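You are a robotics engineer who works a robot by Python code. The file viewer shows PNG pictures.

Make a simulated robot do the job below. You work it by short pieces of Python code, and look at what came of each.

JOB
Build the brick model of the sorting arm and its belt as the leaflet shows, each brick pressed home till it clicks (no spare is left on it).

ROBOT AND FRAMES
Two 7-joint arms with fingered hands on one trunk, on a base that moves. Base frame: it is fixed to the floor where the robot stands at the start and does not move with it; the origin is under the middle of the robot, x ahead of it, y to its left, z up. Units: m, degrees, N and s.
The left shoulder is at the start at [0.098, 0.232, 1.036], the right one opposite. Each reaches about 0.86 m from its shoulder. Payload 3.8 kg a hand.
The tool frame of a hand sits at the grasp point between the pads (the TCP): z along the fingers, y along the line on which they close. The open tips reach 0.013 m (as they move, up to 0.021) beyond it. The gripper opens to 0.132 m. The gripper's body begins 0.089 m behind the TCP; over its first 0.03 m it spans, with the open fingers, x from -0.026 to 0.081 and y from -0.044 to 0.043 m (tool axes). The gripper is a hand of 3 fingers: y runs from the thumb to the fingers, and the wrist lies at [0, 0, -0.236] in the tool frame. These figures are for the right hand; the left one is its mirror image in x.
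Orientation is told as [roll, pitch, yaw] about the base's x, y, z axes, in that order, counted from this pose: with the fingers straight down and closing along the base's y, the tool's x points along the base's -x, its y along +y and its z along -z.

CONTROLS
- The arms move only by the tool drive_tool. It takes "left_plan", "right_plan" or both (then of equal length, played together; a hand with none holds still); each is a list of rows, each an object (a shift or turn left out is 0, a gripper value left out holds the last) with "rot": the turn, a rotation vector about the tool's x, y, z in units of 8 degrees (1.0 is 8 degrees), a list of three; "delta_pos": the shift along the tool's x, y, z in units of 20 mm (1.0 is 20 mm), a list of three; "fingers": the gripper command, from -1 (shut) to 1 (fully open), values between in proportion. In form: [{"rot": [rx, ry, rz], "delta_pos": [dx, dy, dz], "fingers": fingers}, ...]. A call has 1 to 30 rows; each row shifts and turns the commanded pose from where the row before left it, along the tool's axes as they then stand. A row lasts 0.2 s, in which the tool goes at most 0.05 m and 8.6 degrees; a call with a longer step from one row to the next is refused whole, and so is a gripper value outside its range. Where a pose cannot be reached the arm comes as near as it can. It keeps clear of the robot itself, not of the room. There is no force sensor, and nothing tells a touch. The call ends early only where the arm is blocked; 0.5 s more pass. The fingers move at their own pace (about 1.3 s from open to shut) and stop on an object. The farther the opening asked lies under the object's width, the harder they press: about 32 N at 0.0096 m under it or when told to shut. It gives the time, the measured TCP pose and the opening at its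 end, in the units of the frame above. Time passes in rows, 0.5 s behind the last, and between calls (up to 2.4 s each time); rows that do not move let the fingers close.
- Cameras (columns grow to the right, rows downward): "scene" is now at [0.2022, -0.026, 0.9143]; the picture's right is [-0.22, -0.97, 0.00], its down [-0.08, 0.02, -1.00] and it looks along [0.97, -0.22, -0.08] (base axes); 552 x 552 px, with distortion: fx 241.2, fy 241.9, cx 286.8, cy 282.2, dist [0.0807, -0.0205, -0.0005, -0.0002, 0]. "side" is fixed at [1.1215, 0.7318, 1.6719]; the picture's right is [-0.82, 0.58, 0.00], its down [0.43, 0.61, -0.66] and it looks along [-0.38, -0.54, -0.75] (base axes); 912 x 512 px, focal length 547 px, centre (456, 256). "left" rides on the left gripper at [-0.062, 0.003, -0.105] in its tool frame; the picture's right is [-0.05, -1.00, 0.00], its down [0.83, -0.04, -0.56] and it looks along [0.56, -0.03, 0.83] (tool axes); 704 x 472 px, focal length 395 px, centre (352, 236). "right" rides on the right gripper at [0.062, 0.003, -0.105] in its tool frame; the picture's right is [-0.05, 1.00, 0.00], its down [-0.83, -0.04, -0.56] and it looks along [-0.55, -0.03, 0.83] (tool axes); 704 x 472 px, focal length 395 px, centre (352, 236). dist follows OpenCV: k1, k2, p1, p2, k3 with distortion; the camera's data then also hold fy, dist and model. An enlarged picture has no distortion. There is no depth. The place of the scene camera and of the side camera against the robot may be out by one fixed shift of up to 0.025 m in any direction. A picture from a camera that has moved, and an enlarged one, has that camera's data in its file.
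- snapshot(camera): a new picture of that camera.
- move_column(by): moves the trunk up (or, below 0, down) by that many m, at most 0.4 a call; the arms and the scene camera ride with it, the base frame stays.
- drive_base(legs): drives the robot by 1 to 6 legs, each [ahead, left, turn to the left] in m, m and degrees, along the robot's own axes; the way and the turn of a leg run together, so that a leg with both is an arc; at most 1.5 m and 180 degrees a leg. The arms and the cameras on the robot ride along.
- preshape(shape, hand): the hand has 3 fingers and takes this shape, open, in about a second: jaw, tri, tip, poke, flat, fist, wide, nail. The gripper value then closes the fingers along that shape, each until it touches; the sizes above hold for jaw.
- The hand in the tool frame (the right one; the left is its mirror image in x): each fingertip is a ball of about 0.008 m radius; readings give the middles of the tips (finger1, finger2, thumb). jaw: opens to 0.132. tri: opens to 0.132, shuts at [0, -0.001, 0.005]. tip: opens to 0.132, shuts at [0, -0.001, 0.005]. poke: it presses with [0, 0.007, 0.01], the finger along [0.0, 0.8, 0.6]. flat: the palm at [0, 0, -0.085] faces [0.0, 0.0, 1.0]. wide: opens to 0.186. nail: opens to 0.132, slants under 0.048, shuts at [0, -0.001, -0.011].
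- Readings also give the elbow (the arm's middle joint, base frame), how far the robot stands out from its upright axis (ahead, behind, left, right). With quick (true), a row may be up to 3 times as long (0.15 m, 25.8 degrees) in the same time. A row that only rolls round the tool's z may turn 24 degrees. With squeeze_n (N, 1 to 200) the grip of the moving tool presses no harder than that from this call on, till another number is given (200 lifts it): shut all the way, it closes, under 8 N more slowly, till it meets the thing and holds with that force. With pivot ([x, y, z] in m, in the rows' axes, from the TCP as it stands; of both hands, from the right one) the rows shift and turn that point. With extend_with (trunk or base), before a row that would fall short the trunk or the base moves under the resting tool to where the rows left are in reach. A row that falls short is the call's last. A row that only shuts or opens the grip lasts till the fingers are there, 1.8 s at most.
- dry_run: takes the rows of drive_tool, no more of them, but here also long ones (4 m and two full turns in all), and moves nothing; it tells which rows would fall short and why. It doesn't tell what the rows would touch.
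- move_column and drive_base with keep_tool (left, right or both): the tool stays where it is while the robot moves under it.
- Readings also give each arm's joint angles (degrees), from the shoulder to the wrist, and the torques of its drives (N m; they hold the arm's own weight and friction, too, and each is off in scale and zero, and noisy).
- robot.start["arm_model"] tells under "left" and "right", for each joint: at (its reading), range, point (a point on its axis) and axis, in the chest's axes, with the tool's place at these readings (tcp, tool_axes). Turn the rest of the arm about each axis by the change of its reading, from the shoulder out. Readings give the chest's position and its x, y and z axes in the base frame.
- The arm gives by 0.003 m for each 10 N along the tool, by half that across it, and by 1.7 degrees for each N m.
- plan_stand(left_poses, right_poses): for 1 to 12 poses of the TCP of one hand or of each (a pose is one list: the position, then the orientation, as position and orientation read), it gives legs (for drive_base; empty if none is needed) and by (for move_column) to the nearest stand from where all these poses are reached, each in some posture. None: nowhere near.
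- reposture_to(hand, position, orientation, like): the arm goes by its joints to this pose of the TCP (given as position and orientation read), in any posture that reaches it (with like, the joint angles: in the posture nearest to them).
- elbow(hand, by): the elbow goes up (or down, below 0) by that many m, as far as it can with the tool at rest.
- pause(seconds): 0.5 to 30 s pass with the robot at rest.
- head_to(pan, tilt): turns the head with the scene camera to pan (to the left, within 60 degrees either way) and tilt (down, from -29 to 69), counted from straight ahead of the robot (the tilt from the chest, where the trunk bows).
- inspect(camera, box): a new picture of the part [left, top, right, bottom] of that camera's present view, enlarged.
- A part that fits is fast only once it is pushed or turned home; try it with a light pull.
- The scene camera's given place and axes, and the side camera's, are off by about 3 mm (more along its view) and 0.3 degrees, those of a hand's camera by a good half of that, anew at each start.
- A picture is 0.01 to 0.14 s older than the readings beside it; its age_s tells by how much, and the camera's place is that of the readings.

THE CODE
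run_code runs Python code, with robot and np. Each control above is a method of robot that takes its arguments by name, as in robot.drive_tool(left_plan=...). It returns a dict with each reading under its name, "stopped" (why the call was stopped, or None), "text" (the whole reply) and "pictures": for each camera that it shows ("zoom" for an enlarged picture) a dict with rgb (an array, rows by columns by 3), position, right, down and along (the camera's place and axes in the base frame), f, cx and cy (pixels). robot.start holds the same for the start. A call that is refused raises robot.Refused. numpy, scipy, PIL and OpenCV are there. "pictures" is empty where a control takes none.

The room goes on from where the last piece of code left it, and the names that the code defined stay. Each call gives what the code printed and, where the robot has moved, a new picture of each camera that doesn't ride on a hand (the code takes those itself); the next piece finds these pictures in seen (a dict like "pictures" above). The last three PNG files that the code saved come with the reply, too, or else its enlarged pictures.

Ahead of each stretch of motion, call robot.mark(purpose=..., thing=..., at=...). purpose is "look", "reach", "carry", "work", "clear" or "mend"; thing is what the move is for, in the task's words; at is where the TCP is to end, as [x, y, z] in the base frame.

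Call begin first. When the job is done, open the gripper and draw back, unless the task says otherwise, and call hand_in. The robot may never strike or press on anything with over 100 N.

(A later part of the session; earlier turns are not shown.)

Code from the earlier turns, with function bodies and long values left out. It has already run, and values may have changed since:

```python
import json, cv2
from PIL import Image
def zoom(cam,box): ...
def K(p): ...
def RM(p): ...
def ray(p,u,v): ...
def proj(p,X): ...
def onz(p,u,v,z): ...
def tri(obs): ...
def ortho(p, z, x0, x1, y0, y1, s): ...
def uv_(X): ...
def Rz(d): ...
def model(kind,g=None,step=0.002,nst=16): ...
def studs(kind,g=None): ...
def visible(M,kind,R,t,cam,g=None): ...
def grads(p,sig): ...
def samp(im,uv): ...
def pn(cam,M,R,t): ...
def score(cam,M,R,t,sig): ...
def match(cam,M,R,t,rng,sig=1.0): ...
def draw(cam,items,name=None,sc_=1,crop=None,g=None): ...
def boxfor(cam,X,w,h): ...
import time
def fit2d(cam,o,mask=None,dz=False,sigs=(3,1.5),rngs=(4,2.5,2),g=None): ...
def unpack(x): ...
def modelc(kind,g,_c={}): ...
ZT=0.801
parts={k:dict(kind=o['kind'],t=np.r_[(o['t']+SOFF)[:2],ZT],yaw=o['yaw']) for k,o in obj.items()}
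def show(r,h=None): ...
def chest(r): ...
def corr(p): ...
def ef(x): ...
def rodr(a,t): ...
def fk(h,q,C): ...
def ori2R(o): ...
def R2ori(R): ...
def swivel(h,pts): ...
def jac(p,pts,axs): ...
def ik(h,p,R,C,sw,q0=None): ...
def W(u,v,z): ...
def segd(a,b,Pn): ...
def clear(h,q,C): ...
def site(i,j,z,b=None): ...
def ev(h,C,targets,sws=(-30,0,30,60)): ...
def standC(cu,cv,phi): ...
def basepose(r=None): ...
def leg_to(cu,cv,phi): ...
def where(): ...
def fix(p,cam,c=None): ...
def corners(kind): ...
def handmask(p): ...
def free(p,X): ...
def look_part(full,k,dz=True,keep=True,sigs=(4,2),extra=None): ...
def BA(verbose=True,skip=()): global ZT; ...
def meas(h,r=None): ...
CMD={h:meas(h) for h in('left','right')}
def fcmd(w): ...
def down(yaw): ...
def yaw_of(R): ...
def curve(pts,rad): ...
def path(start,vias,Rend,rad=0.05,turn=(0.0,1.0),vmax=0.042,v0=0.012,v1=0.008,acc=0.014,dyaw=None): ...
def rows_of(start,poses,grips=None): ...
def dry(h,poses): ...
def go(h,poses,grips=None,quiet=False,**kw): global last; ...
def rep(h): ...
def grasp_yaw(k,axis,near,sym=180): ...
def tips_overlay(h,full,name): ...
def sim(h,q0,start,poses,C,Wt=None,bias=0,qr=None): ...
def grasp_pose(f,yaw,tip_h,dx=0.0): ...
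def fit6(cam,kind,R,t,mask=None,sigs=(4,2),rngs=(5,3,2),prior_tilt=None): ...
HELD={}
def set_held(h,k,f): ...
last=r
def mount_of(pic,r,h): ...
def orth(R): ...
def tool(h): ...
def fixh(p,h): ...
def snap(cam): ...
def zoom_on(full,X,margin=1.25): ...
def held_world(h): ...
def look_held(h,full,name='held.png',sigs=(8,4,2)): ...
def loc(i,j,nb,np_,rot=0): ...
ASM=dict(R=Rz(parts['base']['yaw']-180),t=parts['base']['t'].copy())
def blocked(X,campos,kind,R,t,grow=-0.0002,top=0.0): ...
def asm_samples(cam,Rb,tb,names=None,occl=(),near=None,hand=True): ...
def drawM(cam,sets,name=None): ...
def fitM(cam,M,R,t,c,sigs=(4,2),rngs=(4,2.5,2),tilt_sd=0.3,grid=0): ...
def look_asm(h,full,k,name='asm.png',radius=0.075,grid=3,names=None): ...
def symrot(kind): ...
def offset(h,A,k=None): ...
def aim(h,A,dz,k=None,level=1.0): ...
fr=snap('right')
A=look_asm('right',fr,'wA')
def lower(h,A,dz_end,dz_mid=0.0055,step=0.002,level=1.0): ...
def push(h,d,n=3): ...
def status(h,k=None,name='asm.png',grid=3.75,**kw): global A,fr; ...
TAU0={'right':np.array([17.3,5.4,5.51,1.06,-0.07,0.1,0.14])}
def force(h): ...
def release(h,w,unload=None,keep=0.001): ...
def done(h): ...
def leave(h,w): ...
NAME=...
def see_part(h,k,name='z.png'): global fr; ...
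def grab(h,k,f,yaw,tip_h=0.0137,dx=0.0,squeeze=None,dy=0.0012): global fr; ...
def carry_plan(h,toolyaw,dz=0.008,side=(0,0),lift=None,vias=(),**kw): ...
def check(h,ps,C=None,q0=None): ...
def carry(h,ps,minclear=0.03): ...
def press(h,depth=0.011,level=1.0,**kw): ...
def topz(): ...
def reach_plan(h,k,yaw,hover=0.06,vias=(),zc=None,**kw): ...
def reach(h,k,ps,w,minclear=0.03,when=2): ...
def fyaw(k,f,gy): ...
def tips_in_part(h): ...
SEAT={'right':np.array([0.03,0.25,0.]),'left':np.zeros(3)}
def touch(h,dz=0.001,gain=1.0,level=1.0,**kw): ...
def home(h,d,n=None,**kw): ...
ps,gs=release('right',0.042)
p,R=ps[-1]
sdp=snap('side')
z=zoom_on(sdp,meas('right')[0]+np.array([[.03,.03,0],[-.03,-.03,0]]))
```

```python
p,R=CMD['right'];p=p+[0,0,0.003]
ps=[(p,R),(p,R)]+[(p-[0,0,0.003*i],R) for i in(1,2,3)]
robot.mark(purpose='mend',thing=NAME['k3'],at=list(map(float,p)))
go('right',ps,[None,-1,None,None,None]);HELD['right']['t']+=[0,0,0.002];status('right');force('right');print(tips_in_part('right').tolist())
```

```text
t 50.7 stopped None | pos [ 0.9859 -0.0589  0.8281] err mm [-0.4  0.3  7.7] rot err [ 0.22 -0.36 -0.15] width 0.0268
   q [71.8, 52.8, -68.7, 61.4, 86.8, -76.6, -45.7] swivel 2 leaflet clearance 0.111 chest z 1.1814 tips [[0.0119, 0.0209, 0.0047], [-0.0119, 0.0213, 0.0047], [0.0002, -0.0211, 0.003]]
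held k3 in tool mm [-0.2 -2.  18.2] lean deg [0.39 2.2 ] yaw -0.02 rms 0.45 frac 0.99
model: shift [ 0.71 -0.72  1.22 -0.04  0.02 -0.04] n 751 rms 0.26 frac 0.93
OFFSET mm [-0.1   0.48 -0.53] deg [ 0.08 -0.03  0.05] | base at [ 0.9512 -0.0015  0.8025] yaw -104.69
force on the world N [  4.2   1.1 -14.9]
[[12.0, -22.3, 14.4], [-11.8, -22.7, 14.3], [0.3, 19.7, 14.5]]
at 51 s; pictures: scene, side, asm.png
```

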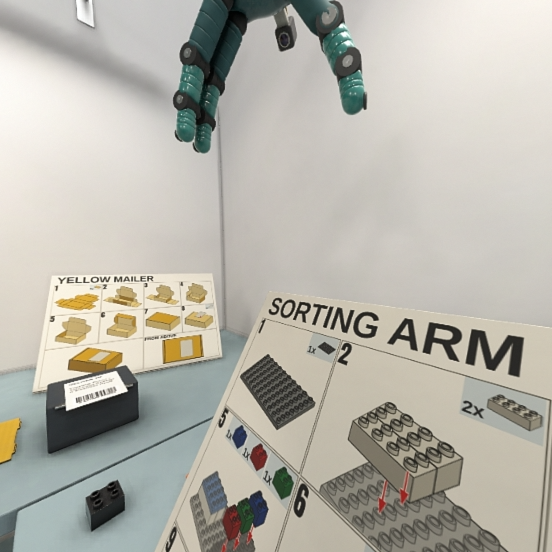

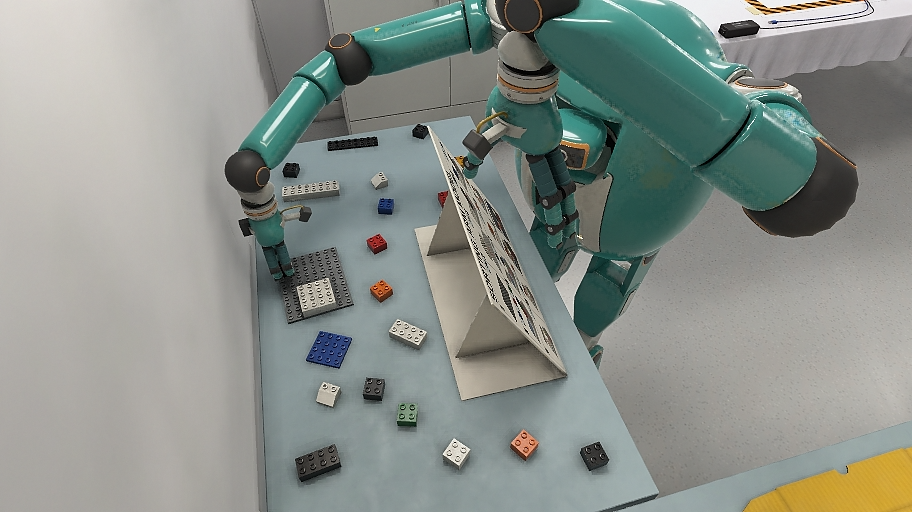

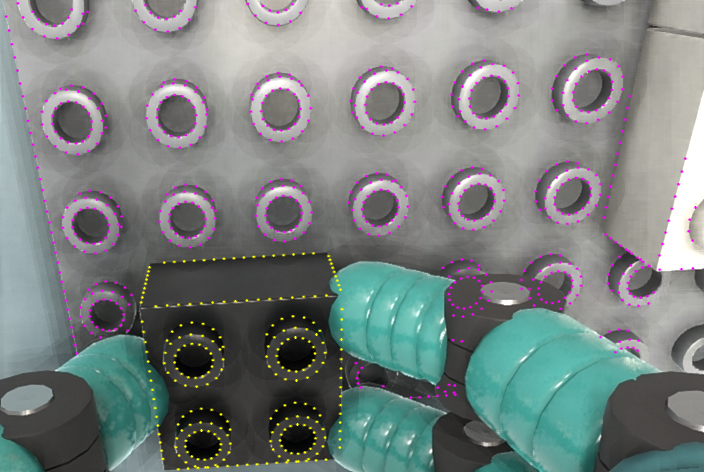

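```python
POFF={'right':np.array([-0.0003,-0.0026,0.001]),'left':np.array([0,0,0.001])}
def gap(h):
    """height over the seat, with the depth error along the sight line taken out"""
    d=offset(h,A)[0]-SEAT[h];l=A['R'].T@(fr['position']-held_world(h)[1]-A['R'][:,2]*0.015);l/=np.linalg.norm(l)
    s=(d[:2]@l[:2])/(l[:2]@l[:2]);g=d[2]-s*l[2];print('gap %.2f mm (raw %.2f)'%(g,d[2]));return g
gap('right')
def reach_plan(h,k,yaw,tip_h=0.018,vias=(),zc=None,dx=0.0,**kw):
    hov=parts[k]['t']+POFF[h]+[0,0,tip_h+0.005]+down(yaw)@[dx,0.001,0];p0=CMD[h][0];zc=zc or max(ZT+topz()+0.013+0.022,ZT+0.075)
    a=dict(rad=0.028,turn=(0.1,0.82),v0=0.008,v1=0.004,acc=0.011,dyaw=yaw-yaw_of(CMD[h][1]));a.update(kw)
    return path(CMD[h],[np.r_[p0[:2],max(zc,p0[2])]]+list(vias)+[np.r_[hov[:2],zc],hov],down(yaw),**a)
def see_part(h,k,name='z.png'):
    global fr
    fr=snap(h);o=parts[k];t=o['t']+POFF[h];z=zoom_on(fr,corners(o['kind'])@Rz(o['yaw']).T+t,1.35)
    M=model(o['kind']);R=Rz(o['yaw']);M=M[visible(M,o['kind'],R,t,z)];M=M[free(z,M[:,:3]@R.T+t)]
    R2,t2,x,rms,fr_=fitM(z,M,R,t,np.array([0,0,0.015]),sigs=(4,2),grid=4.5,tilt_sd=0.03)
    f=dict(kind=o['kind'],t=t2,yaw=o['yaw']+x[5],ok=rms<0.75 and fr_>0.85);print('seen',k,((t2-t)*1000).round(1),'yaw %.2f rms %.2f frac %.2f'%(x[5],rms,fr_),'in tool',(tool(h)[1].T@(t2-tool(h)[0])*1000).round(1))
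    drawM(z,[(M,R2,t2)],name);return f
def grab(h,k,f,yaw,tip_h=0.0155,dx=0.0,squeeze=None,dy=0.0012,n=1):
    global fr
    assert f['ok']
    p,R=tool(h);Rg=down(yaw);pg=f['t']+[0,0,tip_h+0.005]+Rg@[dx,dy,0]
    pc=CMD[h][0]+pg-p;Rc=orth(Rg@R.T@CMD[h][1])
    ps=[(CMD[h][0]+(pc-CMD[h][0])*s,Rc) for s in np.linspace(0,1,n+1)[1:]]
    robot.mark(purpose='reach',thing=NAME[k],at=list(map(float,pg)))
    go(h,ps+[ps[-1]],[None]*len(ps)+[-1],**({'squeeze_n':squeeze} if squeeze else {}))
    HELD[h]=dict(k=k,kind=f['kind'],R=Rg.T@Rz(f['yaw']),t=np.array([-dx,-0.002,tip_h+0.0045]))
    fr=snap(h);look_held(h,fr);print('tips',tips_in_part(h).tolist())
leave('right',0.05)
gy=grasp_yaw('k2',0,-14,90);print(gy)
f=reach('right','k2',reach_plan('right','k2',gy),0.056,when=3)
```

```text
gap -0.11 mm (raw -0.53)
-39.45308079331966
13 rows; min clearance 0.113; swivel [ 2.  5. 12. 22. 25. 25.] end q [ 49.  90. -67.  77. 101. -64. -46.]
every row is in reach
t 55.2 stopped None | pos [ 0.8443 -0.3459  0.8224] err mm [-0.6 -0.  -2.4] rot err [ 0.09 -0.2   0.05] width 0.0563
   q [48.8, 89.8, -66.8, 76.6, 101.1, -63.1, -46.5] swivel 25 leaflet clearance 0.201 chest z 1.1807 tips [[0.0121, 0.0361, 0.0051], [-0.012, 0.0357, 0.0053], [0.0009, -0.0371, 0.0045]]
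seen k2 [-1.4  0.7 -0.9] yaw -0.06 rms 0.50 frac 0.97 in tool [ 1.2 -1.  21.9]
at 55 s; pictures: scene, side, z.png
```

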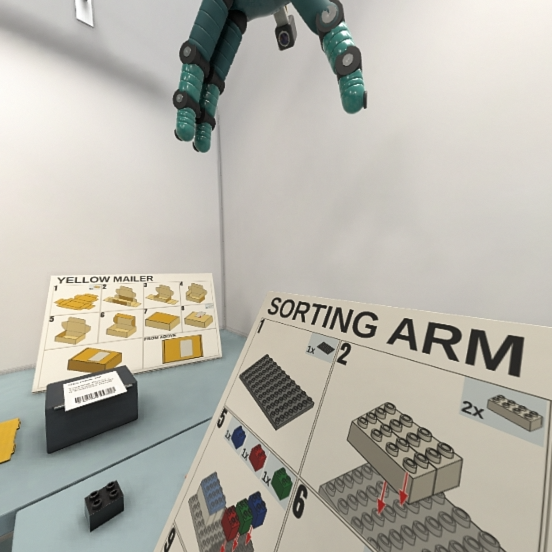

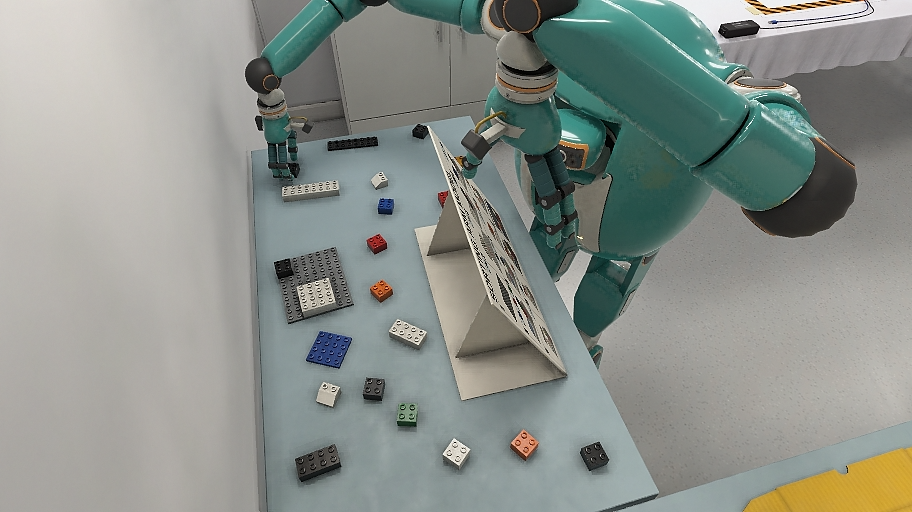

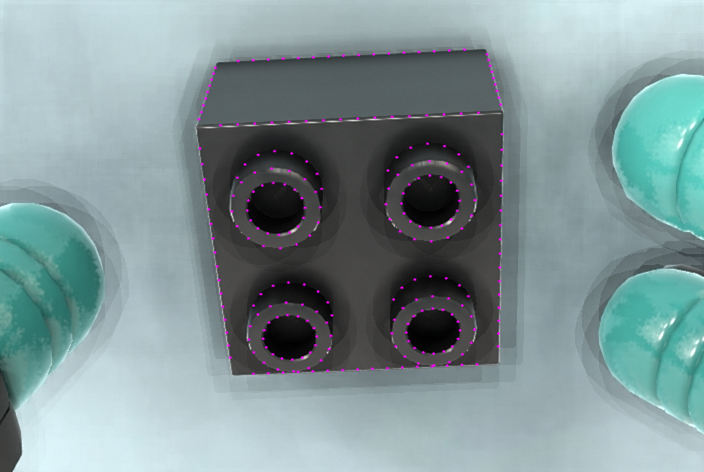

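```python
grab('right','k2',f,fyaw('k2',f,gy))
assert 0.022<last['right_width']<0.032
carry('right',carry_plan('right',-14,dz=0.0075))
```

```text
t 57.1 stopped None | pos [ 0.8435 -0.3448  0.8221] err mm [-0.7  0.2 -1.3] rot err [-0.09 -0.08  0.12] width 0.028
   q [49.0, 89.4, -66.9, 76.6, 100.6, -63.6, -46.0] swivel 25 leaflet clearance 0.201 chest z 1.1807 tips [[0.0128, 0.0195, 0.0052], [-0.0124, 0.0208, 0.0045], [0.0003, -0.0229, 0.0031]]
held k2 in tool mm [ 0.2 -2.5 19.5] lean deg [0.02 0.14] yaw -1.11 rms 0.43 frac 0.97
tips [[12.2, -22.2, 14.4], [-13.0, -23.0, 15.0], [0.5, 20.5, 16.3]]
13 rows; min clearance 0.131; swivel [25. 19. 10.  3.  3.  3.] end q [ 70.  59. -69.  79.  84. -78. -32.]
every row is in reach
t 60.7 stopped None | pos [ 0.9411 -0.047   0.8367] err mm [ 1.3 -1.3  0.8] rot err [ 0.09 -0.26  0.  ] width 0.0287
   q [69.9, 59.5, -68.1, 80.0, 83.5, -78.2, -31.9] swivel 3 leaflet clearance 0.132 chest z 1.1799 tips [[0.0128, 0.0195, 0.0052], [-0.0124, 0.0208, 0.0045], [-0.0003, -0.0223, 0.0032]]
held k2 in tool mm [ 0.2 -2.1 19. ] lean deg [0.24 1.06] yaw -1.09 rms 0.53 frac 0.97
model: shift [-0.34  0.66 -0.61 -0.    0.09  0.12] n 1203 rms 0.26 frac 0.94
OFFSET mm [0.89 0.94 9.13] deg [ 0.4  -0.86 -0.24] | base at [ 0.9518 -0.0013  0.802 ] yaw -104.57
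at 61 s; pictures: scene, side, held.png, asm.png
```

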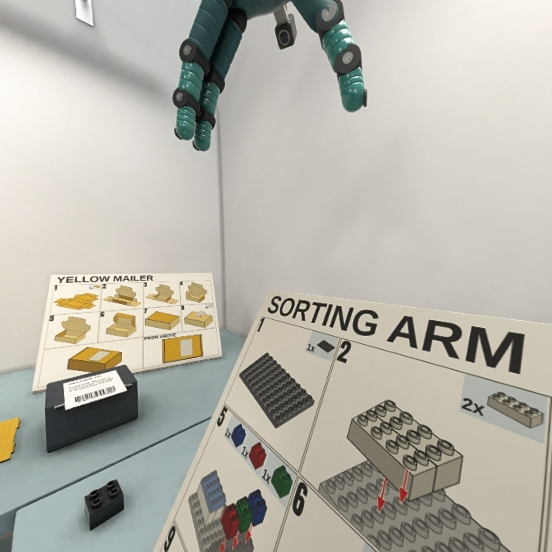

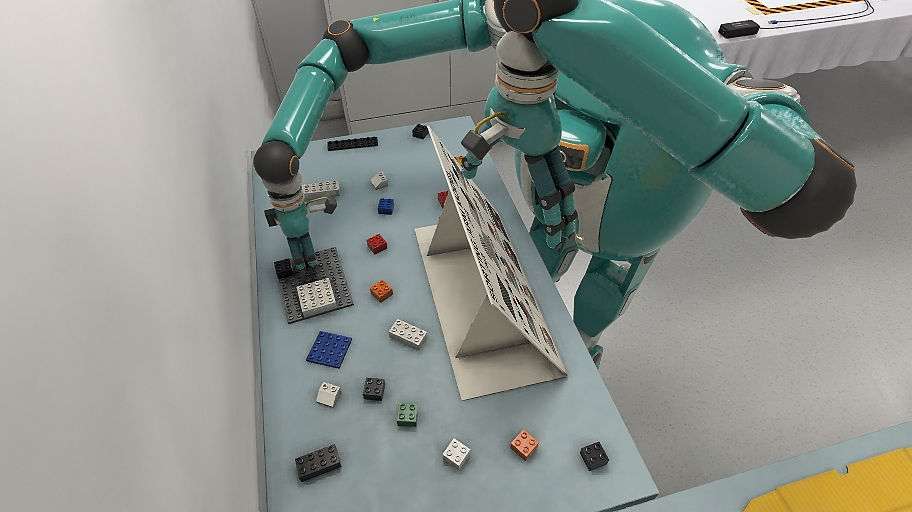

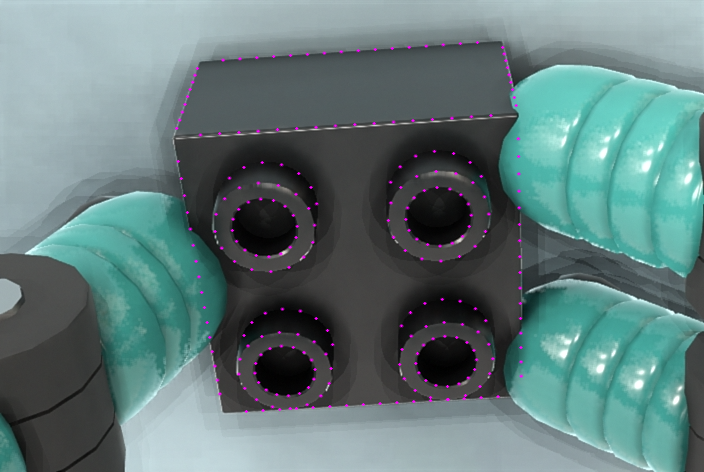

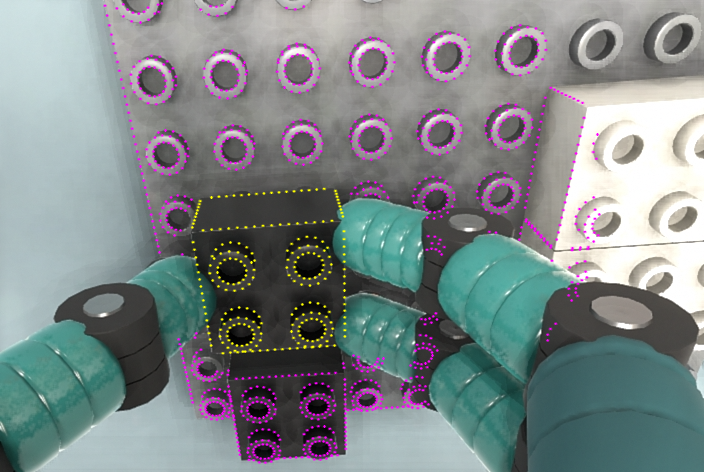

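```python
def engaged(h,d,tol=0.45): return np.linalg.norm((d-SEAT[h])[:2])<tol+0.15 and d[2]<3.9
d,e=touch('right')
if engaged('right',d):
    home('right',0.009);gap('right')
```

```text
t 61.7 stopped None | pos [ 0.9394 -0.0454  0.8314] err mm [-0.  -0.4  3.6] rot err [ 0.09 -0.06  0.06] width 0.0287
   q [69.2, 59.1, -67.9, 79.2, 84.0, -77.5, -33.3] swivel 3 leaflet clearance 0.131 chest z 1.18 tips [[0.0128, 0.0195, 0.0052], [-0.0124, 0.0208, 0.0045], [-0.0003, -0.0223, 0.0032]]
held k2 in tool mm [ 0.  -2.  18.4] lean deg [1.18 0.81] yaw -1.08 rms 0.52 frac 0.98
model: shift [ 0.24 -0.82  0.71  0.08  0.07 -0.13] n 1266 rms 0.26 frac 0.94
OFFSET mm [-0.78 -0.47  3.89] deg [0.75 0.22 0.25] | base at [ 0.9511 -0.0014  0.8027] yaw -104.70
force on the world N [-0.3  0.4 -5.4]
at 62 s; pictures: scene, side, asm.png
```

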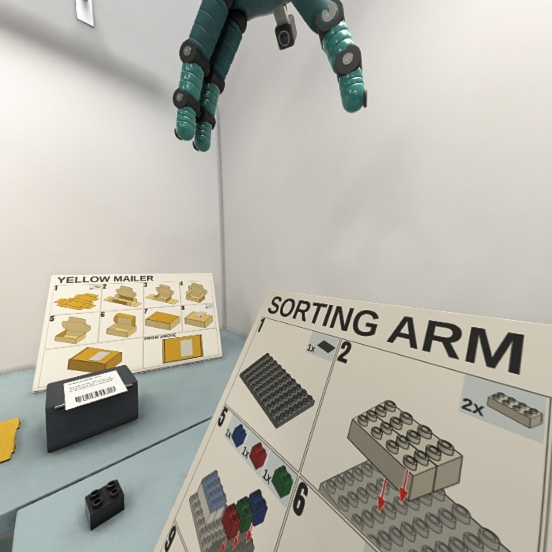

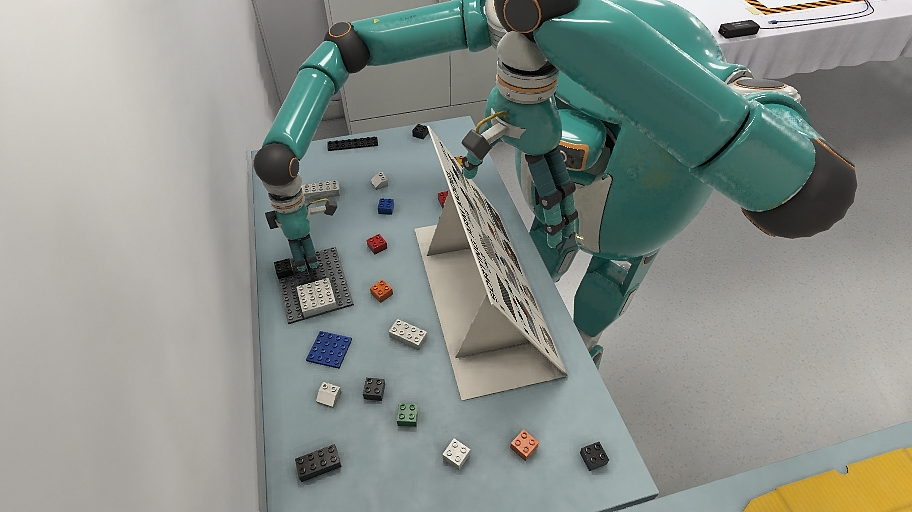

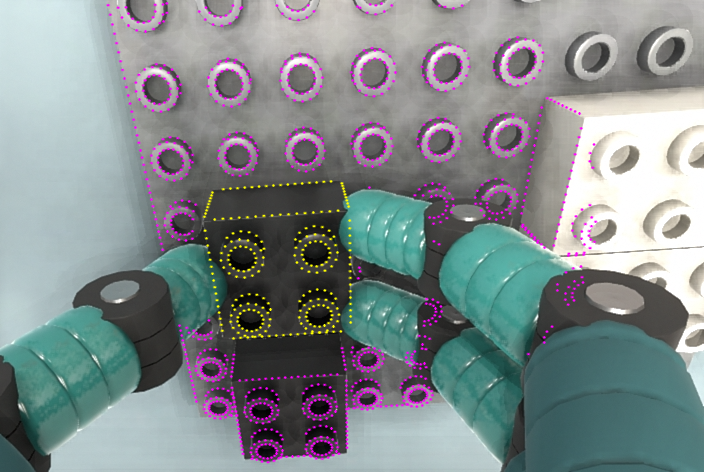

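```python
def nudge(h,gain=1.15,up=0.002,**kw):
    d,e,_,_=offset(h,A);p,R=CMD[h];cor=-gain*A['R']@np.r_[(d-SEAT[h])[:2],0]*1e-3
    R2=Rz(-e[2]*0.7)@R if abs(e[2])>0.35 else R
    go(h,[(p+cor*0.5+[0,0,up],R2),(p+cor+[0,0,up*0.7],R2),(p+cor,R2)]);o=status(h,**kw);force(h);return o
d,e=nudge('right')
if engaged('right',d):
    home('right',0.009);gap('right')
```

```text
t 62.6 stopped None | pos [ 0.9399 -0.0459  0.8299] err mm [-0.1  0.2  2.1] rot err [ 0.16 -0.19 -0.04] width 0.0287
   q [69.1, 59.1, -67.8, 79.2, 83.9, -77.3, -33.3] swivel 3 leaflet clearance 0.131 chest z 1.18 tips [[0.0128, 0.0195, 0.0052], [-0.0124, 0.0208, 0.0045], [-0.0003, -0.0223, 0.0032]]
held k2 in tool mm [ 0.1 -2.1 18.5] lean deg [0.64 0.85] yaw -1.02 rms 0.55 frac 0.98
model: shift [-0.28 -0.24  0.17  0.13  0.11 -0.23] n 1254 rms 0.26 frac 0.93
OFFSET mm [-0.19  0.29  2.9 ] deg [0.19 0.22 0.26] | base at [ 0.9518 -0.001   0.8022] yaw -104.79
force on the world N [-1.7 -0.3 -5. ]
t 63.4 stopped None | pos [ 0.9399 -0.0462  0.8268] err mm [-0.1 -0.1  8. ] rot err [ 0.13 -0.28 -0.04] width 0.0287
   q [68.7, 58.8, -67.8, 78.7, 83.6, -76.9, -33.5] swivel 3 leaflet clearance 0.130 chest z 1.1808 tips [[0.0128, 0.0195, 0.0052], [-0.0116, 0.0195, 0.0032], [-0.0003, -0.0223, 0.0032]]
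held k2 in tool mm [ 0.  -2.3 18.3] lean deg [0.43 0.93] yaw -0.93 rms 0.49 frac 0.99
model: shift [-0.27 -0.42  0.3   0.03  0.08 -0.2 ] n 1286 rms 0.26 frac 0.91
OFFSET mm [-0.1   0.44 -0.57] deg [0.21 0.25 0.14] | base at [ 0.9516 -0.001   0.8023] yaw -104.76
force on the world N [  1.4   2.  -15.6]
[[12.3, -21.8, 13.6], [-12.1, -21.4, 15.4], [-0.1, 20.3, 14.8]]
gap -0.24 mm (raw -0.57)
at 63 s; pictures: scene, side, asm.png
```

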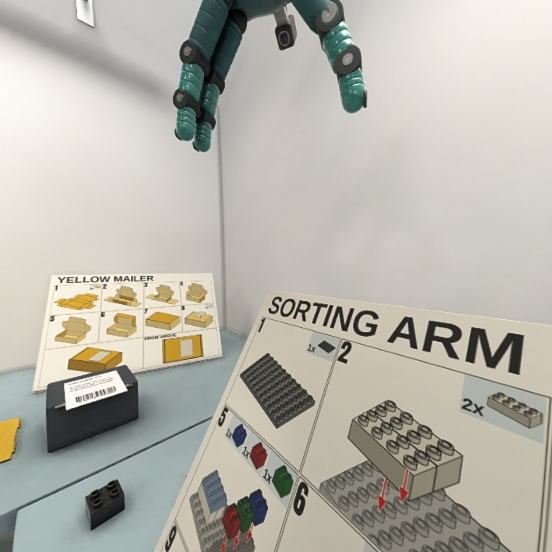

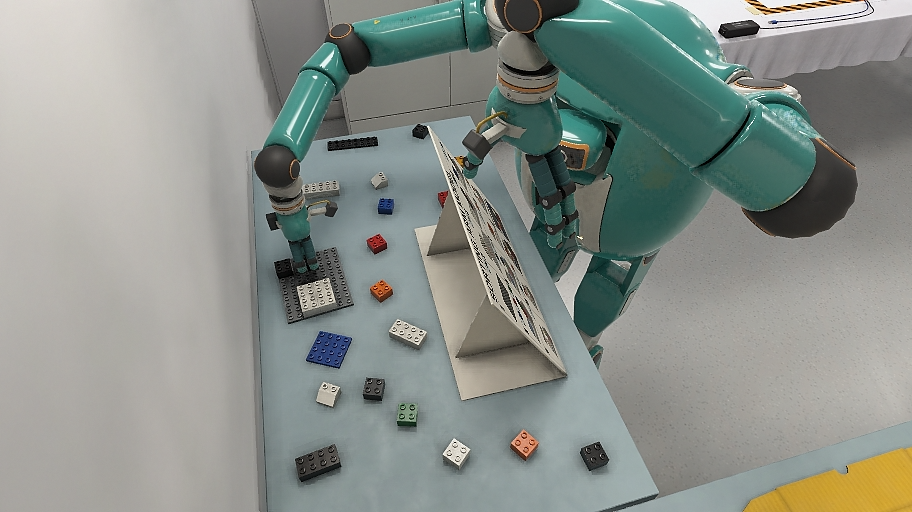

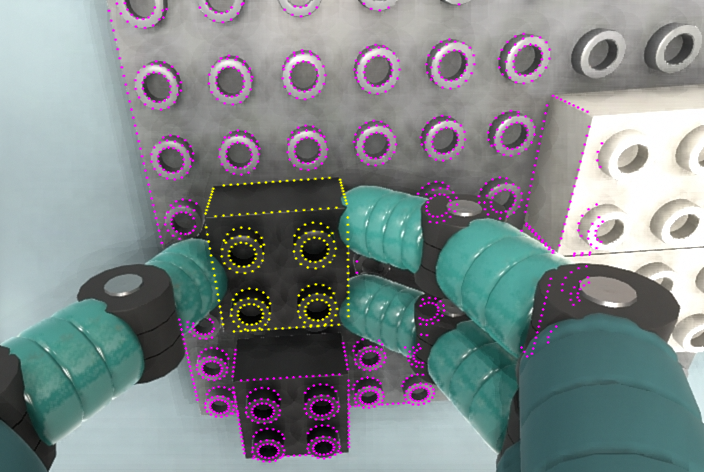

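```python
leave('right',0.05)
for near in(-14,-60,30):
    gy=grasp_yaw('k1',0,near,90);print(gy)
    ps=reach_plan('right','k1',gy);check('right',ps)
```

```text
29.75693943065798
17 rows; min clearance 0.132; swivel [ 2.  6. 18. 37. 60. 71. 72.] end q [  39.  130. -106.  137.   64.  -19.  -84.]
every row is in reach
-60.24306056934202
17 rows; min clearance 0.124; swivel [ 2.  6. 18. 37. 60. 71. 72.] end q [  39.  130. -105.  136.   64.  -19.    6.]
every row is in reach
29.75693943065798
17 rows; min clearance 0.132; swivel [ 2.  6. 18. 37. 60. 71. 72.] end q [  39.  130. -106.  137.   64.  -19.  -84.]
every row is in reach
at 65 s; pictures: scene, side
```

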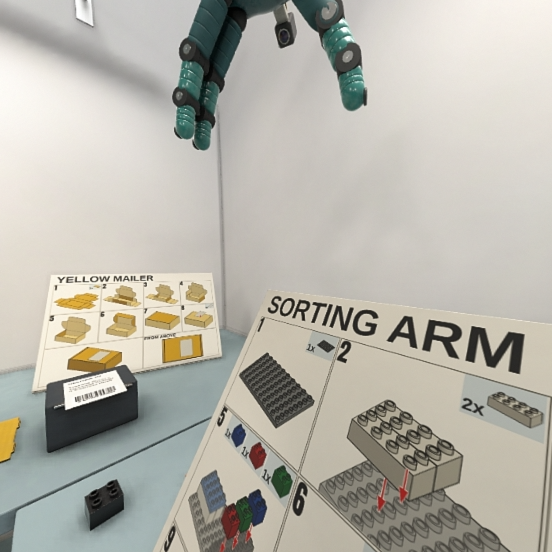

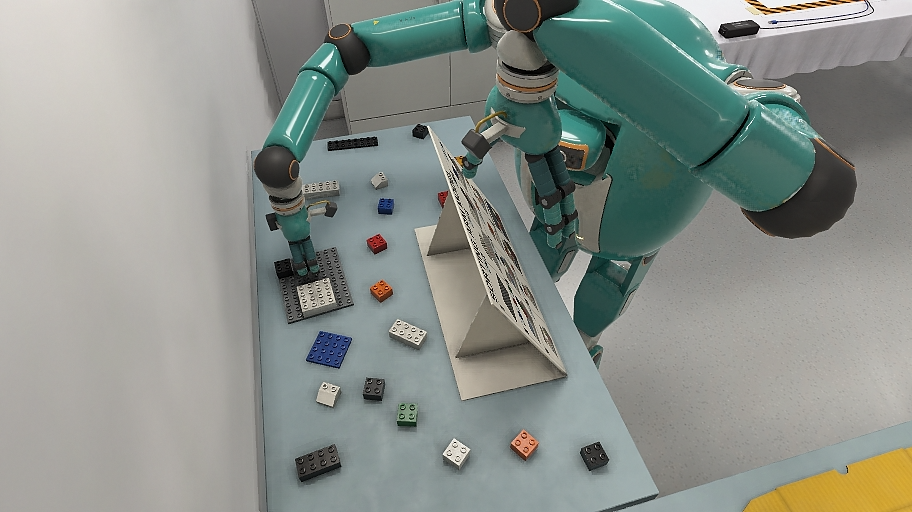

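```python
gy=grasp_yaw('k1',0,-60,90)
f=reach('right','k1',reach_plan('right','k1',gy),0.056,when=3)
grab('right','k1',f,fyaw('k1',f,gy))
assert 0.022<last['right_width']<0.032
ps=carry_plan('right',-14,dz=0.007);carry('right',ps+[ps[-1]])
time.sleep(1.5);status('right')
```

```text
17 rows; min clearance 0.124; swivel [ 2.  6. 18. 37. 60. 71. 72.] end q [  39.  130. -105.  136.   64.  -19.    6.]
every row is in reach
t 68.7 stopped None | pos [ 0.5032 -0.2943  0.8242] err mm [-2.3  1.9 -0.6] rot err [-0.05  0.09  0.24] width 0.0554
   q [38.3, 129.5, -105.4, 136.5, 62.7, -18.6, 7.3] swivel 72 leaflet clearance 0.205 chest z 1.1814 tips [[0.0117, 0.0353, 0.0048], [-0.0113, 0.0358, 0.0058], [-0.0003, -0.0371, 0.0041]]
seen k1 [-2.2  2.3 -0.5] yaw -0.17 rms 0.46 frac 0.97 in tool [ 0.9 -1.3 22.3]
t 70.3 stopped None | pos [ 0.5035 -0.2965  0.8234] err mm [-1.4 -1.   0.3] rot err [-0.01 -0.01  0.13] width 0.0258
   q [38.5, 129.4, -105.8, 136.4, 62.2, -18.6, 8.1] swivel 72 leaflet clearance 0.205 chest z 1.1814 tips [[0.0122, 0.0218, 0.006], [-0.0124, 0.0212, 0.0055], [-0.0004, -0.0221, 0.0046]]
held k1 in tool mm [ 1.  -1.3 20.8] lean deg [ 0.85 -0.17] yaw 1.45 rms 0.49 frac 0.97
tips [[11.6, -22.9, 14.9], [-13.0, -22.9, 15.0], [-2.1, 20.7, 16.2]]
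17 rows; min clearance 0.106; swivel [72. 60. 35. 14.  2.  1.  1.] end q [ 66.  62. -65.  92.  81. -80. -26.]
every row is in reach
t 74.0 stopped None | pos [ 0.8939 -0.0339  0.8368] err mm [-0.6  0.2  0.3] rot err [ 0.09 -0.38  0.12] width 0.0264
   q [65.0, 62.0, -64.6, 91.7, 80.6, -80.3, -26.8] swivel 1 leaflet clearance 0.145 chest z 1.1816 tips [[0.0118, 0.0212, 0.0054], [-0.0124, 0.0212, 0.0055], [-0.0003, -0.0215, 0.0026]]
held k1 in tool mm [ 2.3 -0.7 20.8] lean deg [0.71 0.1 ] yaw 0.14 rms 0.58 frac 0.51
model: shift [ 0.57 -0.11 -0.17  0.02 -0.11  0.01] n 817 rms 0.49 frac 0.89
OFFSET mm [-1.27 -1.16  7.45] deg [ 0.12 -0.03  1.39] | base at [ 0.9514 -0.0015  0.8021] yaw -104.76
held k1 in tool mm [ 2.5 -1.  20.4] lean deg [0.21 0.38] yaw 0.42 rms 0.63 frac 0.49
model: shift [ 0.56 -0.1  -0.18  0.03 -0.11  0.01] n 814 rms 0.48 frac 0.89
OFFSET mm [-0.96 -1.39  7.88] deg [-0.38 -0.33  1.11] | base at [ 0.9514 -0.0015  0.8021] yaw -104.76
at 74 s; pictures: scene, side, z.png, held.png, asm.png
```

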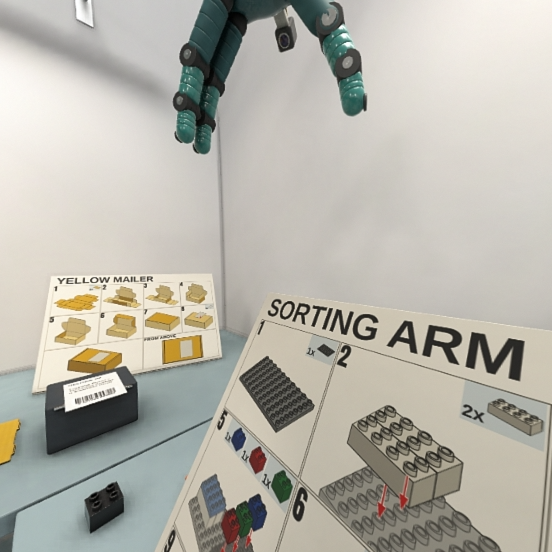

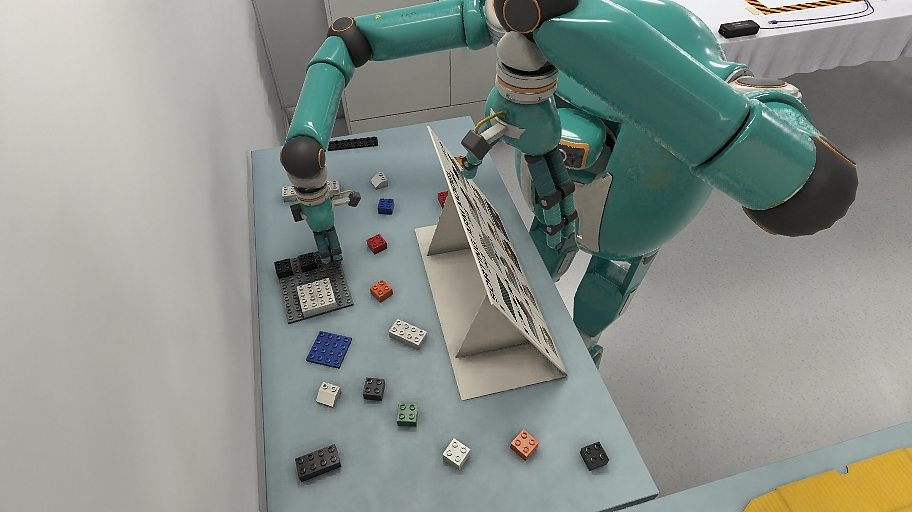

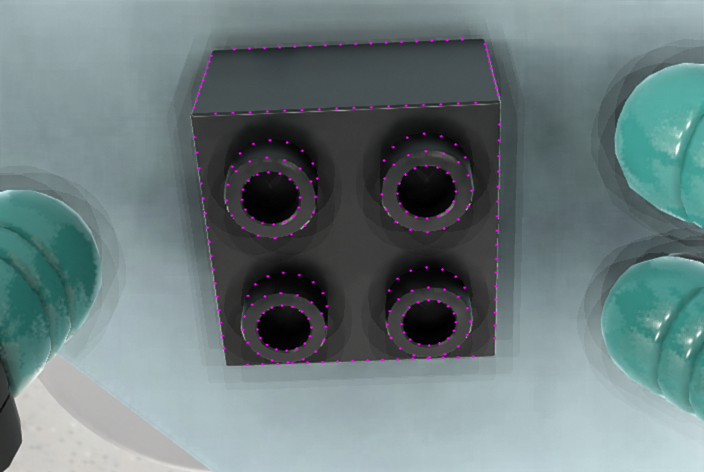

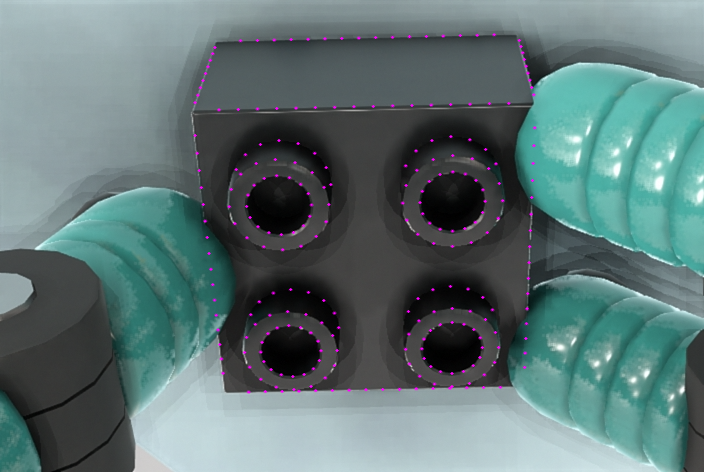

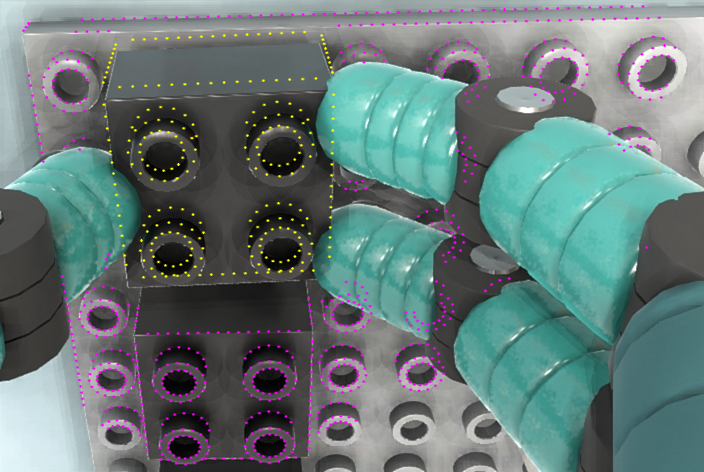

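```python
def match(cam,M,R,t,rng,sig=1.0):
    uv,n=pn(cam,M,R,t);gx,gy=grads(cam,sig)
    s=np.arange(-rng,rng+0.01,0.5);q=uv[:,None]+s[None,:,None]*n[:,None]
    v=np.linalg.norm(samp(gx,q)*n[:,None,:1]+samp(gy,q)*n[:,None,1:],axis=2)
    v=cv2.GaussianBlur(v,(5,1),0.8)
    pk=np.zeros_like(v,bool);pk[:,1:-1]=(v[:,1:-1]>=v[:,:-2])&(v[:,1:-1]>v[:,2:])
    vv=np.where(pk,v*np.exp(-0.5*(s/(0.7*rng))**2),0);k=vv.argmax(1);ii=np.arange(len(k));st=v[ii,k]*pk[ii,k]
    k1=np.clip(k,1,len(s)-2);a,b,c=v[ii,k1-1],v[ii,k1],v[ii,k1+1];off=np.clip(0.5*(a-c)/np.minimum(a-2*b+c,-1e-6),-0.5,0.5)*0.5
    H_,W_=cam['rgb'].shape[:2]
    ok=(st>1.6)&(uv[:,0]>3)&(uv[:,0]<W_-3)&(uv[:,1]>3)&(uv[:,1]<H_-3)
    return uv+(s[k]+off)[:,None]*n,n,np.where(ok,np.sqrt(np.minimum(st,10)/10),0)
def look_held(h,full,name='held.png',sigs=None):
    o=HELD[h];R,t=held_world(h);kind=o['kind'];z=zoom_on(full,corners(kind)@R.T+t,1.25)
    M=model(kind);M=M[visible(M,kind,R,t,z)];M=M[free(z,M[:,:3]@R.T+t)]
    g=np.arange(-3,3.01,0.5);cands=sorted(((score(z,M,R@Rz(y),t+R@[a*1e-3,b*1e-3,0],3),a,b,y) for a in g for b in g for y in(-1.2,0,1.2)),reverse=True)
    st=[]
    for c in cands:
        if all(np.hypot(c[1]-s[1],c[2]-s[2])>0.9 for s in st): st.append(c)
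        if len(st)==3: break
    best=None
    for c in st:
        f=fit6(z,kind,R@Rz(c[3]),t+R@[c[1]*1e-3,c[2]*1e-3,0],mask=lambda X:free(z,X),sigs=(3,));f['s']=score(z,M,f['R'],f['t'],1.5)
        if best is None or f['s']>best['s']: best=f
        if best['frac']>0.93: break
    f=best;p,Rt=tool(h);o['R']=Rt.T@f['R'];o['t']=Rt.T@(f['t']-p);o['pic']=z;o['q']=(f['rms'],f['frac']);e=o['R'][:,2]
    print('held',o['k'],'in tool mm',(o['t']*1000).round(1),'lean deg',np.degrees(e[:2]).round(2),'yaw',round(np.degrees(np.arctan2(o['R'][1,0],o['R'][0,0])),2),'rms %.2f frac %.2f'%(f['rms'],f['frac']))
    im=draw(z,[(kind,f['R'],f['t'])],name)
    assert f['frac']>0.8,'held fit doubtful'
    return im
status('right');look_held('right',fr);None
```

```text
held k1 in tool mm [ 0.8 -1.1 20.1] lean deg [0.81 1.41] yaw 1.0 rms 0.48 frac 0.97
model: shift [ 0.57 -0.11 -0.2   0.04 -0.08  0.01] n 828 rms 0.40 frac 0.87
OFFSET mm [-0.84  0.4   8.17] deg [ 0.23 -1.37  0.52] | base at [ 0.9514 -0.0015  0.8021] yaw -104.75
held k1 in tool mm [ 0.8 -1.1 20.1] lean deg [0.85 1.45] yaw 0.96 rms 0.45 frac 0.97
at 74 s; pictures: asm.png, held.png
```

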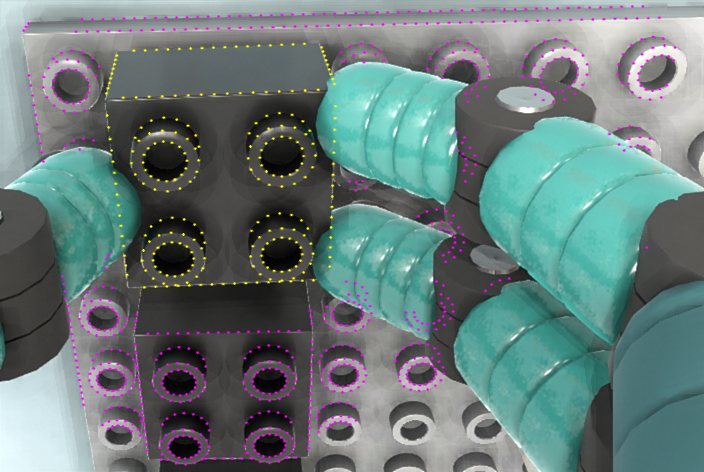

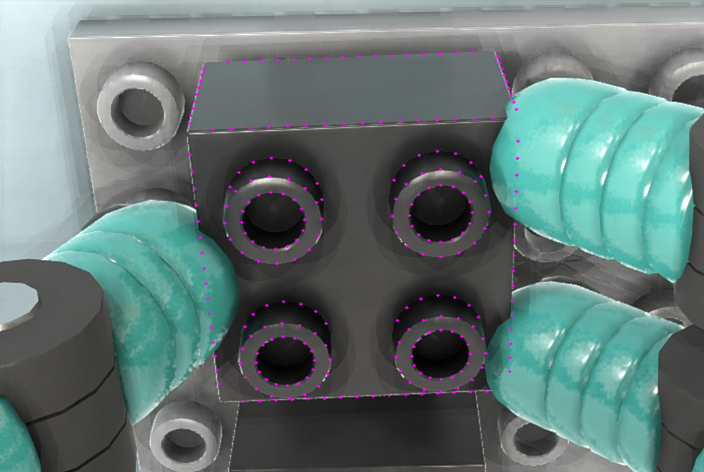

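```python
def seat(h,depth=0.009,bias=(0,0),level=1.0,**kw):
    S=SEAT[h].copy();SEAT[h]=S+[bias[0],bias[1],0]
    try: d,e=touch(h,level=level,**kw)
    finally: SEAT[h]=S
    for i in range(2):
        if engaged(h,d): break
        d,e=nudge(h,**kw)
    if not engaged(h,d): print('NOT ENGAGED');return False
    home(h,depth,**kw);return gap(h)
seat('right',bias=(0.25,0.25))
```

```text
t 74.8 stopped None | pos [ 0.8951 -0.0356  0.8318] err mm [0.8 0.2 2.5] rot err [-0.15 -0.47  0.26] width 0.0268
   q [63.8, 62.5, -64.1, 91.5, 81.0, -78.8, -27.4] swivel 1 leaflet clearance 0.145 chest z 1.1807 tips [[0.0118, 0.0212, 0.0054], [-0.0124, 0.0212, 0.0055], [-0.0003, -0.0215, 0.0026]]
held k1 in tool mm [ 0.7 -1.1 19.6] lean deg [1.38 0.71] yaw 0.95 rms 0.50 frac 0.95
model: shift [-0.76  0.46 -0.27  0.1  -0.03  0.07] n 836 rms 0.41 frac 0.86
OFFSET mm [1.29 0.52 4.16] deg [0.62 0.55 0.07] | base at [ 9.520e-01 -8.000e-04  8.019e-01] yaw -104.68
force on the world N [ 1.8  1.3 -7.3]
t 75.6 stopped None | pos [ 0.8951 -0.0353  0.8309] err mm [ 0.7 -1.   1.6] rot err [-0.01 -0.3   0.26] width 0.0268
   q [63.9, 62.3, -64.2, 91.4, 80.9, -79.0, -27.2] swivel 1 leaflet clearance 0.146 chest z 1.1814 tips [[0.0118, 0.0212, 0.0054], [-0.0124, 0.0212, 0.0055], [-0.0003, -0.0215, 0.0026]]
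held k1 in tool mm [ 0.7 -1.2 19.8] lean deg [0.93 1.26] yaw 0.84 rms 0.50 frac 0.95
model: shift [-0.35  1.   -0.6   0.04  0.1   0.21] n 827 rms 0.40 frac 0.87
OFFSET mm [-0.22  0.23  3.22] deg [ 0.12 -0.11  0.07] | base at [ 0.9523 -0.0012  0.8016] yaw -104.54
force on the world N [ 0.7  1.5 -2.9]
t 76.6 stopped None | pos [ 0.8938 -0.0355  0.8267] err mm [-0.6 -1.2  6.4] rot err [-0.03 -0.4   0.16] width 0.0272
   q [63.5, 61.9, -64.3, 90.9, 80.5, -78.5, -27.5] swivel 1 leaflet clearance 0.145 chest z 1.1825 tips [[0.0118, 0.0212, 0.0054], [-0.0119, 0.0199, 0.0052], [-0.0003, -0.0215, 0.0026]]
held k1 in tool mm [ 0.7 -1.3 19.5] lean deg [0.85 0.86] yaw 0.87 rms 0.45 frac 0.96
model: shift [ 0.05  0.99 -1.05  0.05  0.06  0.1 ] n 850 rms 0.40 frac 0.84
OFFSET mm [-0.2   0.27 -0.28] deg [0.13 0.36 0.07] | base at [ 0.9523 -0.0017  0.8011] yaw -104.66
force on the world N [  3.2   2.4 -15.1]
[[11.2, -22.1, 14.6], [-12.5, -21.2, 14.4], [-1.6, 20.4, 16.6]]
gap -0.25 mm (raw -0.28)
at 77 s; pictures: scene, side, asm.png
```

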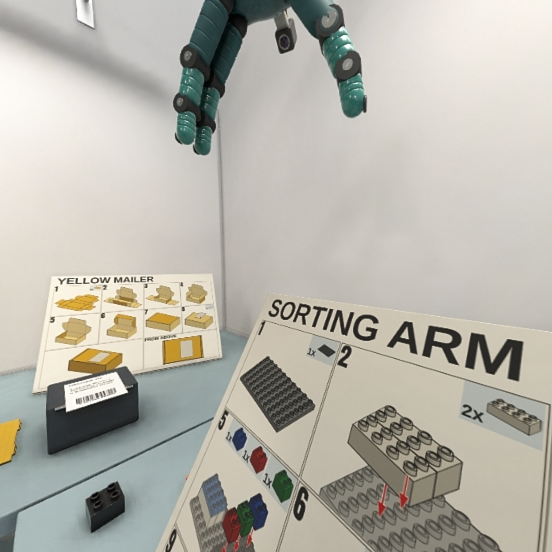

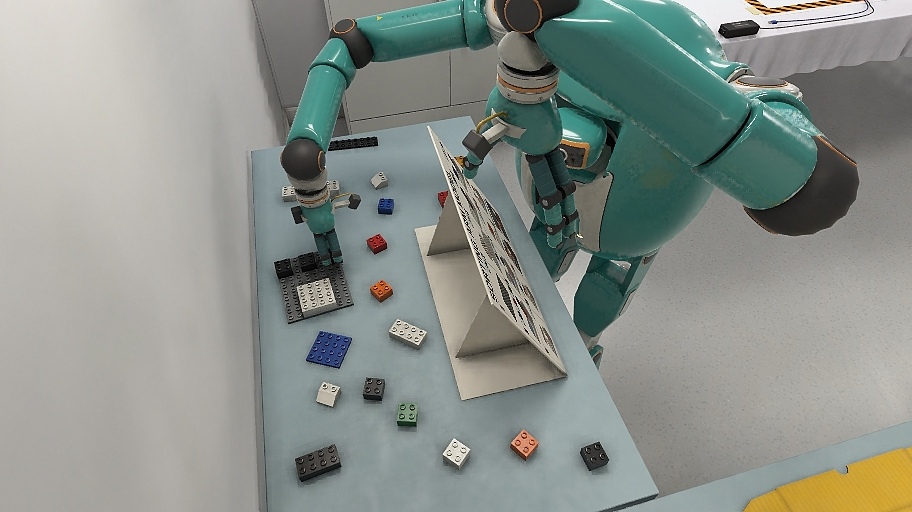

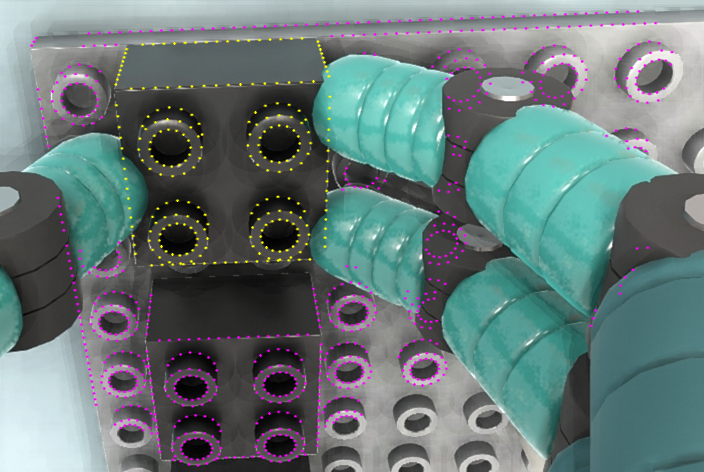

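```python
POFF['right']=np.array([-0.001,-0.0018,0.0005])
leave('right',0.05)
gy=grasp_yaw('kp',1,-14);print(gy)
f=reach('right','kp',reach_plan('right','kp',gy,tip_h=0.012),0.052,when=3)
TAU0['right']=np.array(last['right_joint torques'])
```

```text
-25.76139097873545
15 rows; min clearance 0.146; swivel [ 1.  5. 19. 38. 51. 52.] end q [ 34. 114. -77. 108. 105. -37. -59.]
every row is in reach
t 81.5 stopped None | pos [ 0.6703 -0.3592  0.8175] err mm [ 0.6 -0.1 -0.8] rot err [0.13 0.05 0.26] width 0.0523
   q [31.8, 114.3, -75.2, 107.5, 106.3, -37.1, -59.5] swivel 53 leaflet clearance 0.208 chest z 1.1817 tips [[0.0119, 0.0345, 0.0046], [-0.0125, 0.0342, 0.005], [-0.0001, -0.0345, 0.0029]]
seen kp [-1.   0.3  0.8] yaw 0.12 rms 0.37 frac 0.96 in tool [ 1.5 -1.5 15.8]
at 82 s; pictures: scene, side, z.png
```

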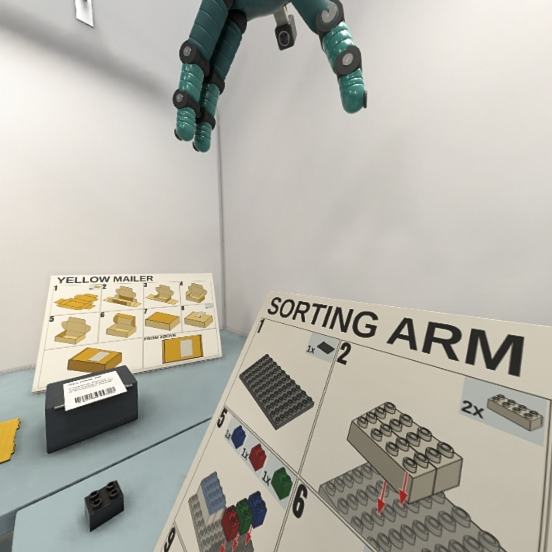

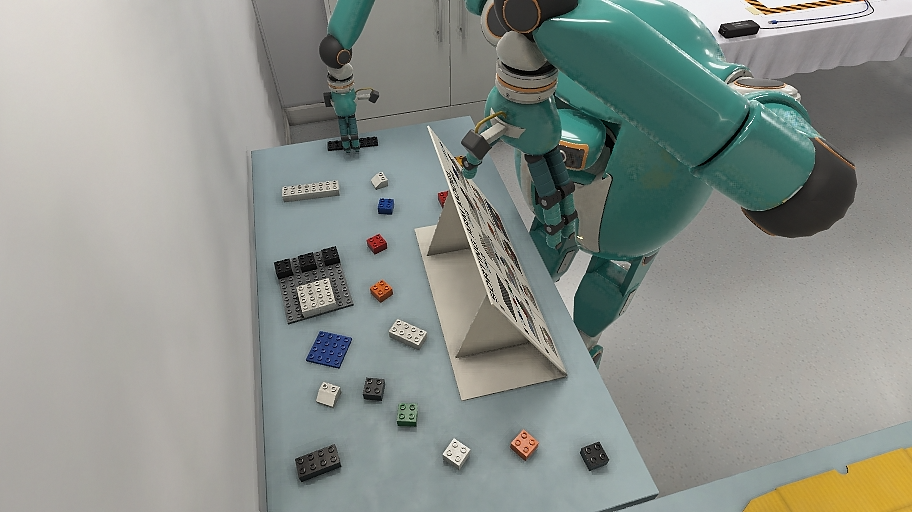

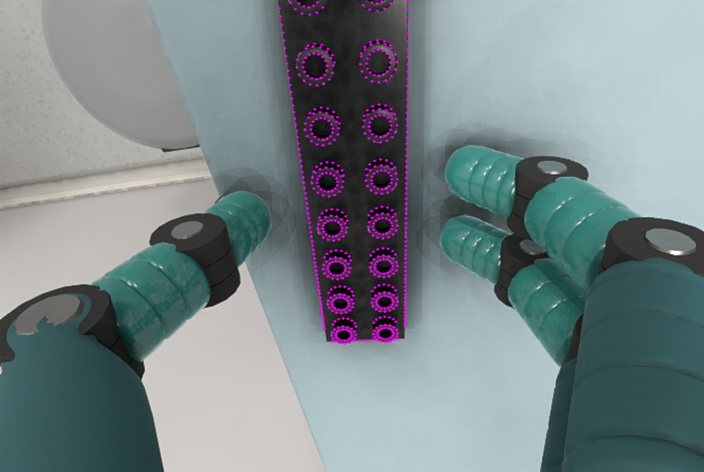

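```python
grab('right','kp',f,fyaw('kp',f,gy),tip_h=0.0072,n=2);force('right')
tips_overlay('right',fr,'tips.png')
```

```text
t 83.9 stopped None | pos [ 0.6683 -0.3583  0.8152] err mm [0.1 0.3 0.5] rot err [0.26 0.13 0.29] width 0.0241
   q [31.6, 114.2, -75.4, 107.8, 105.7, -36.6, -59.0] swivel 53 leaflet clearance 0.208 chest z 1.1817 tips [[0.0114, 0.0179, 0.0051], [-0.0117, 0.0175, 0.0045], [-0.0006, -0.0227, 0.0044]]
held kp in tool mm [-0.5 -3.7 13.5] lean deg [ 0.16 -0.04] yaw 0.44 rms 0.36 frac 0.96
tips [[12.1, -21.5, 8.4], [-11.0, -21.3, 9.0], [-0.2, 19.0, 9.1]]
force on the world N [ 0.4 -0.5 -3. ]
at 84 s; pictures: scene, side, held.png, tips.png
```

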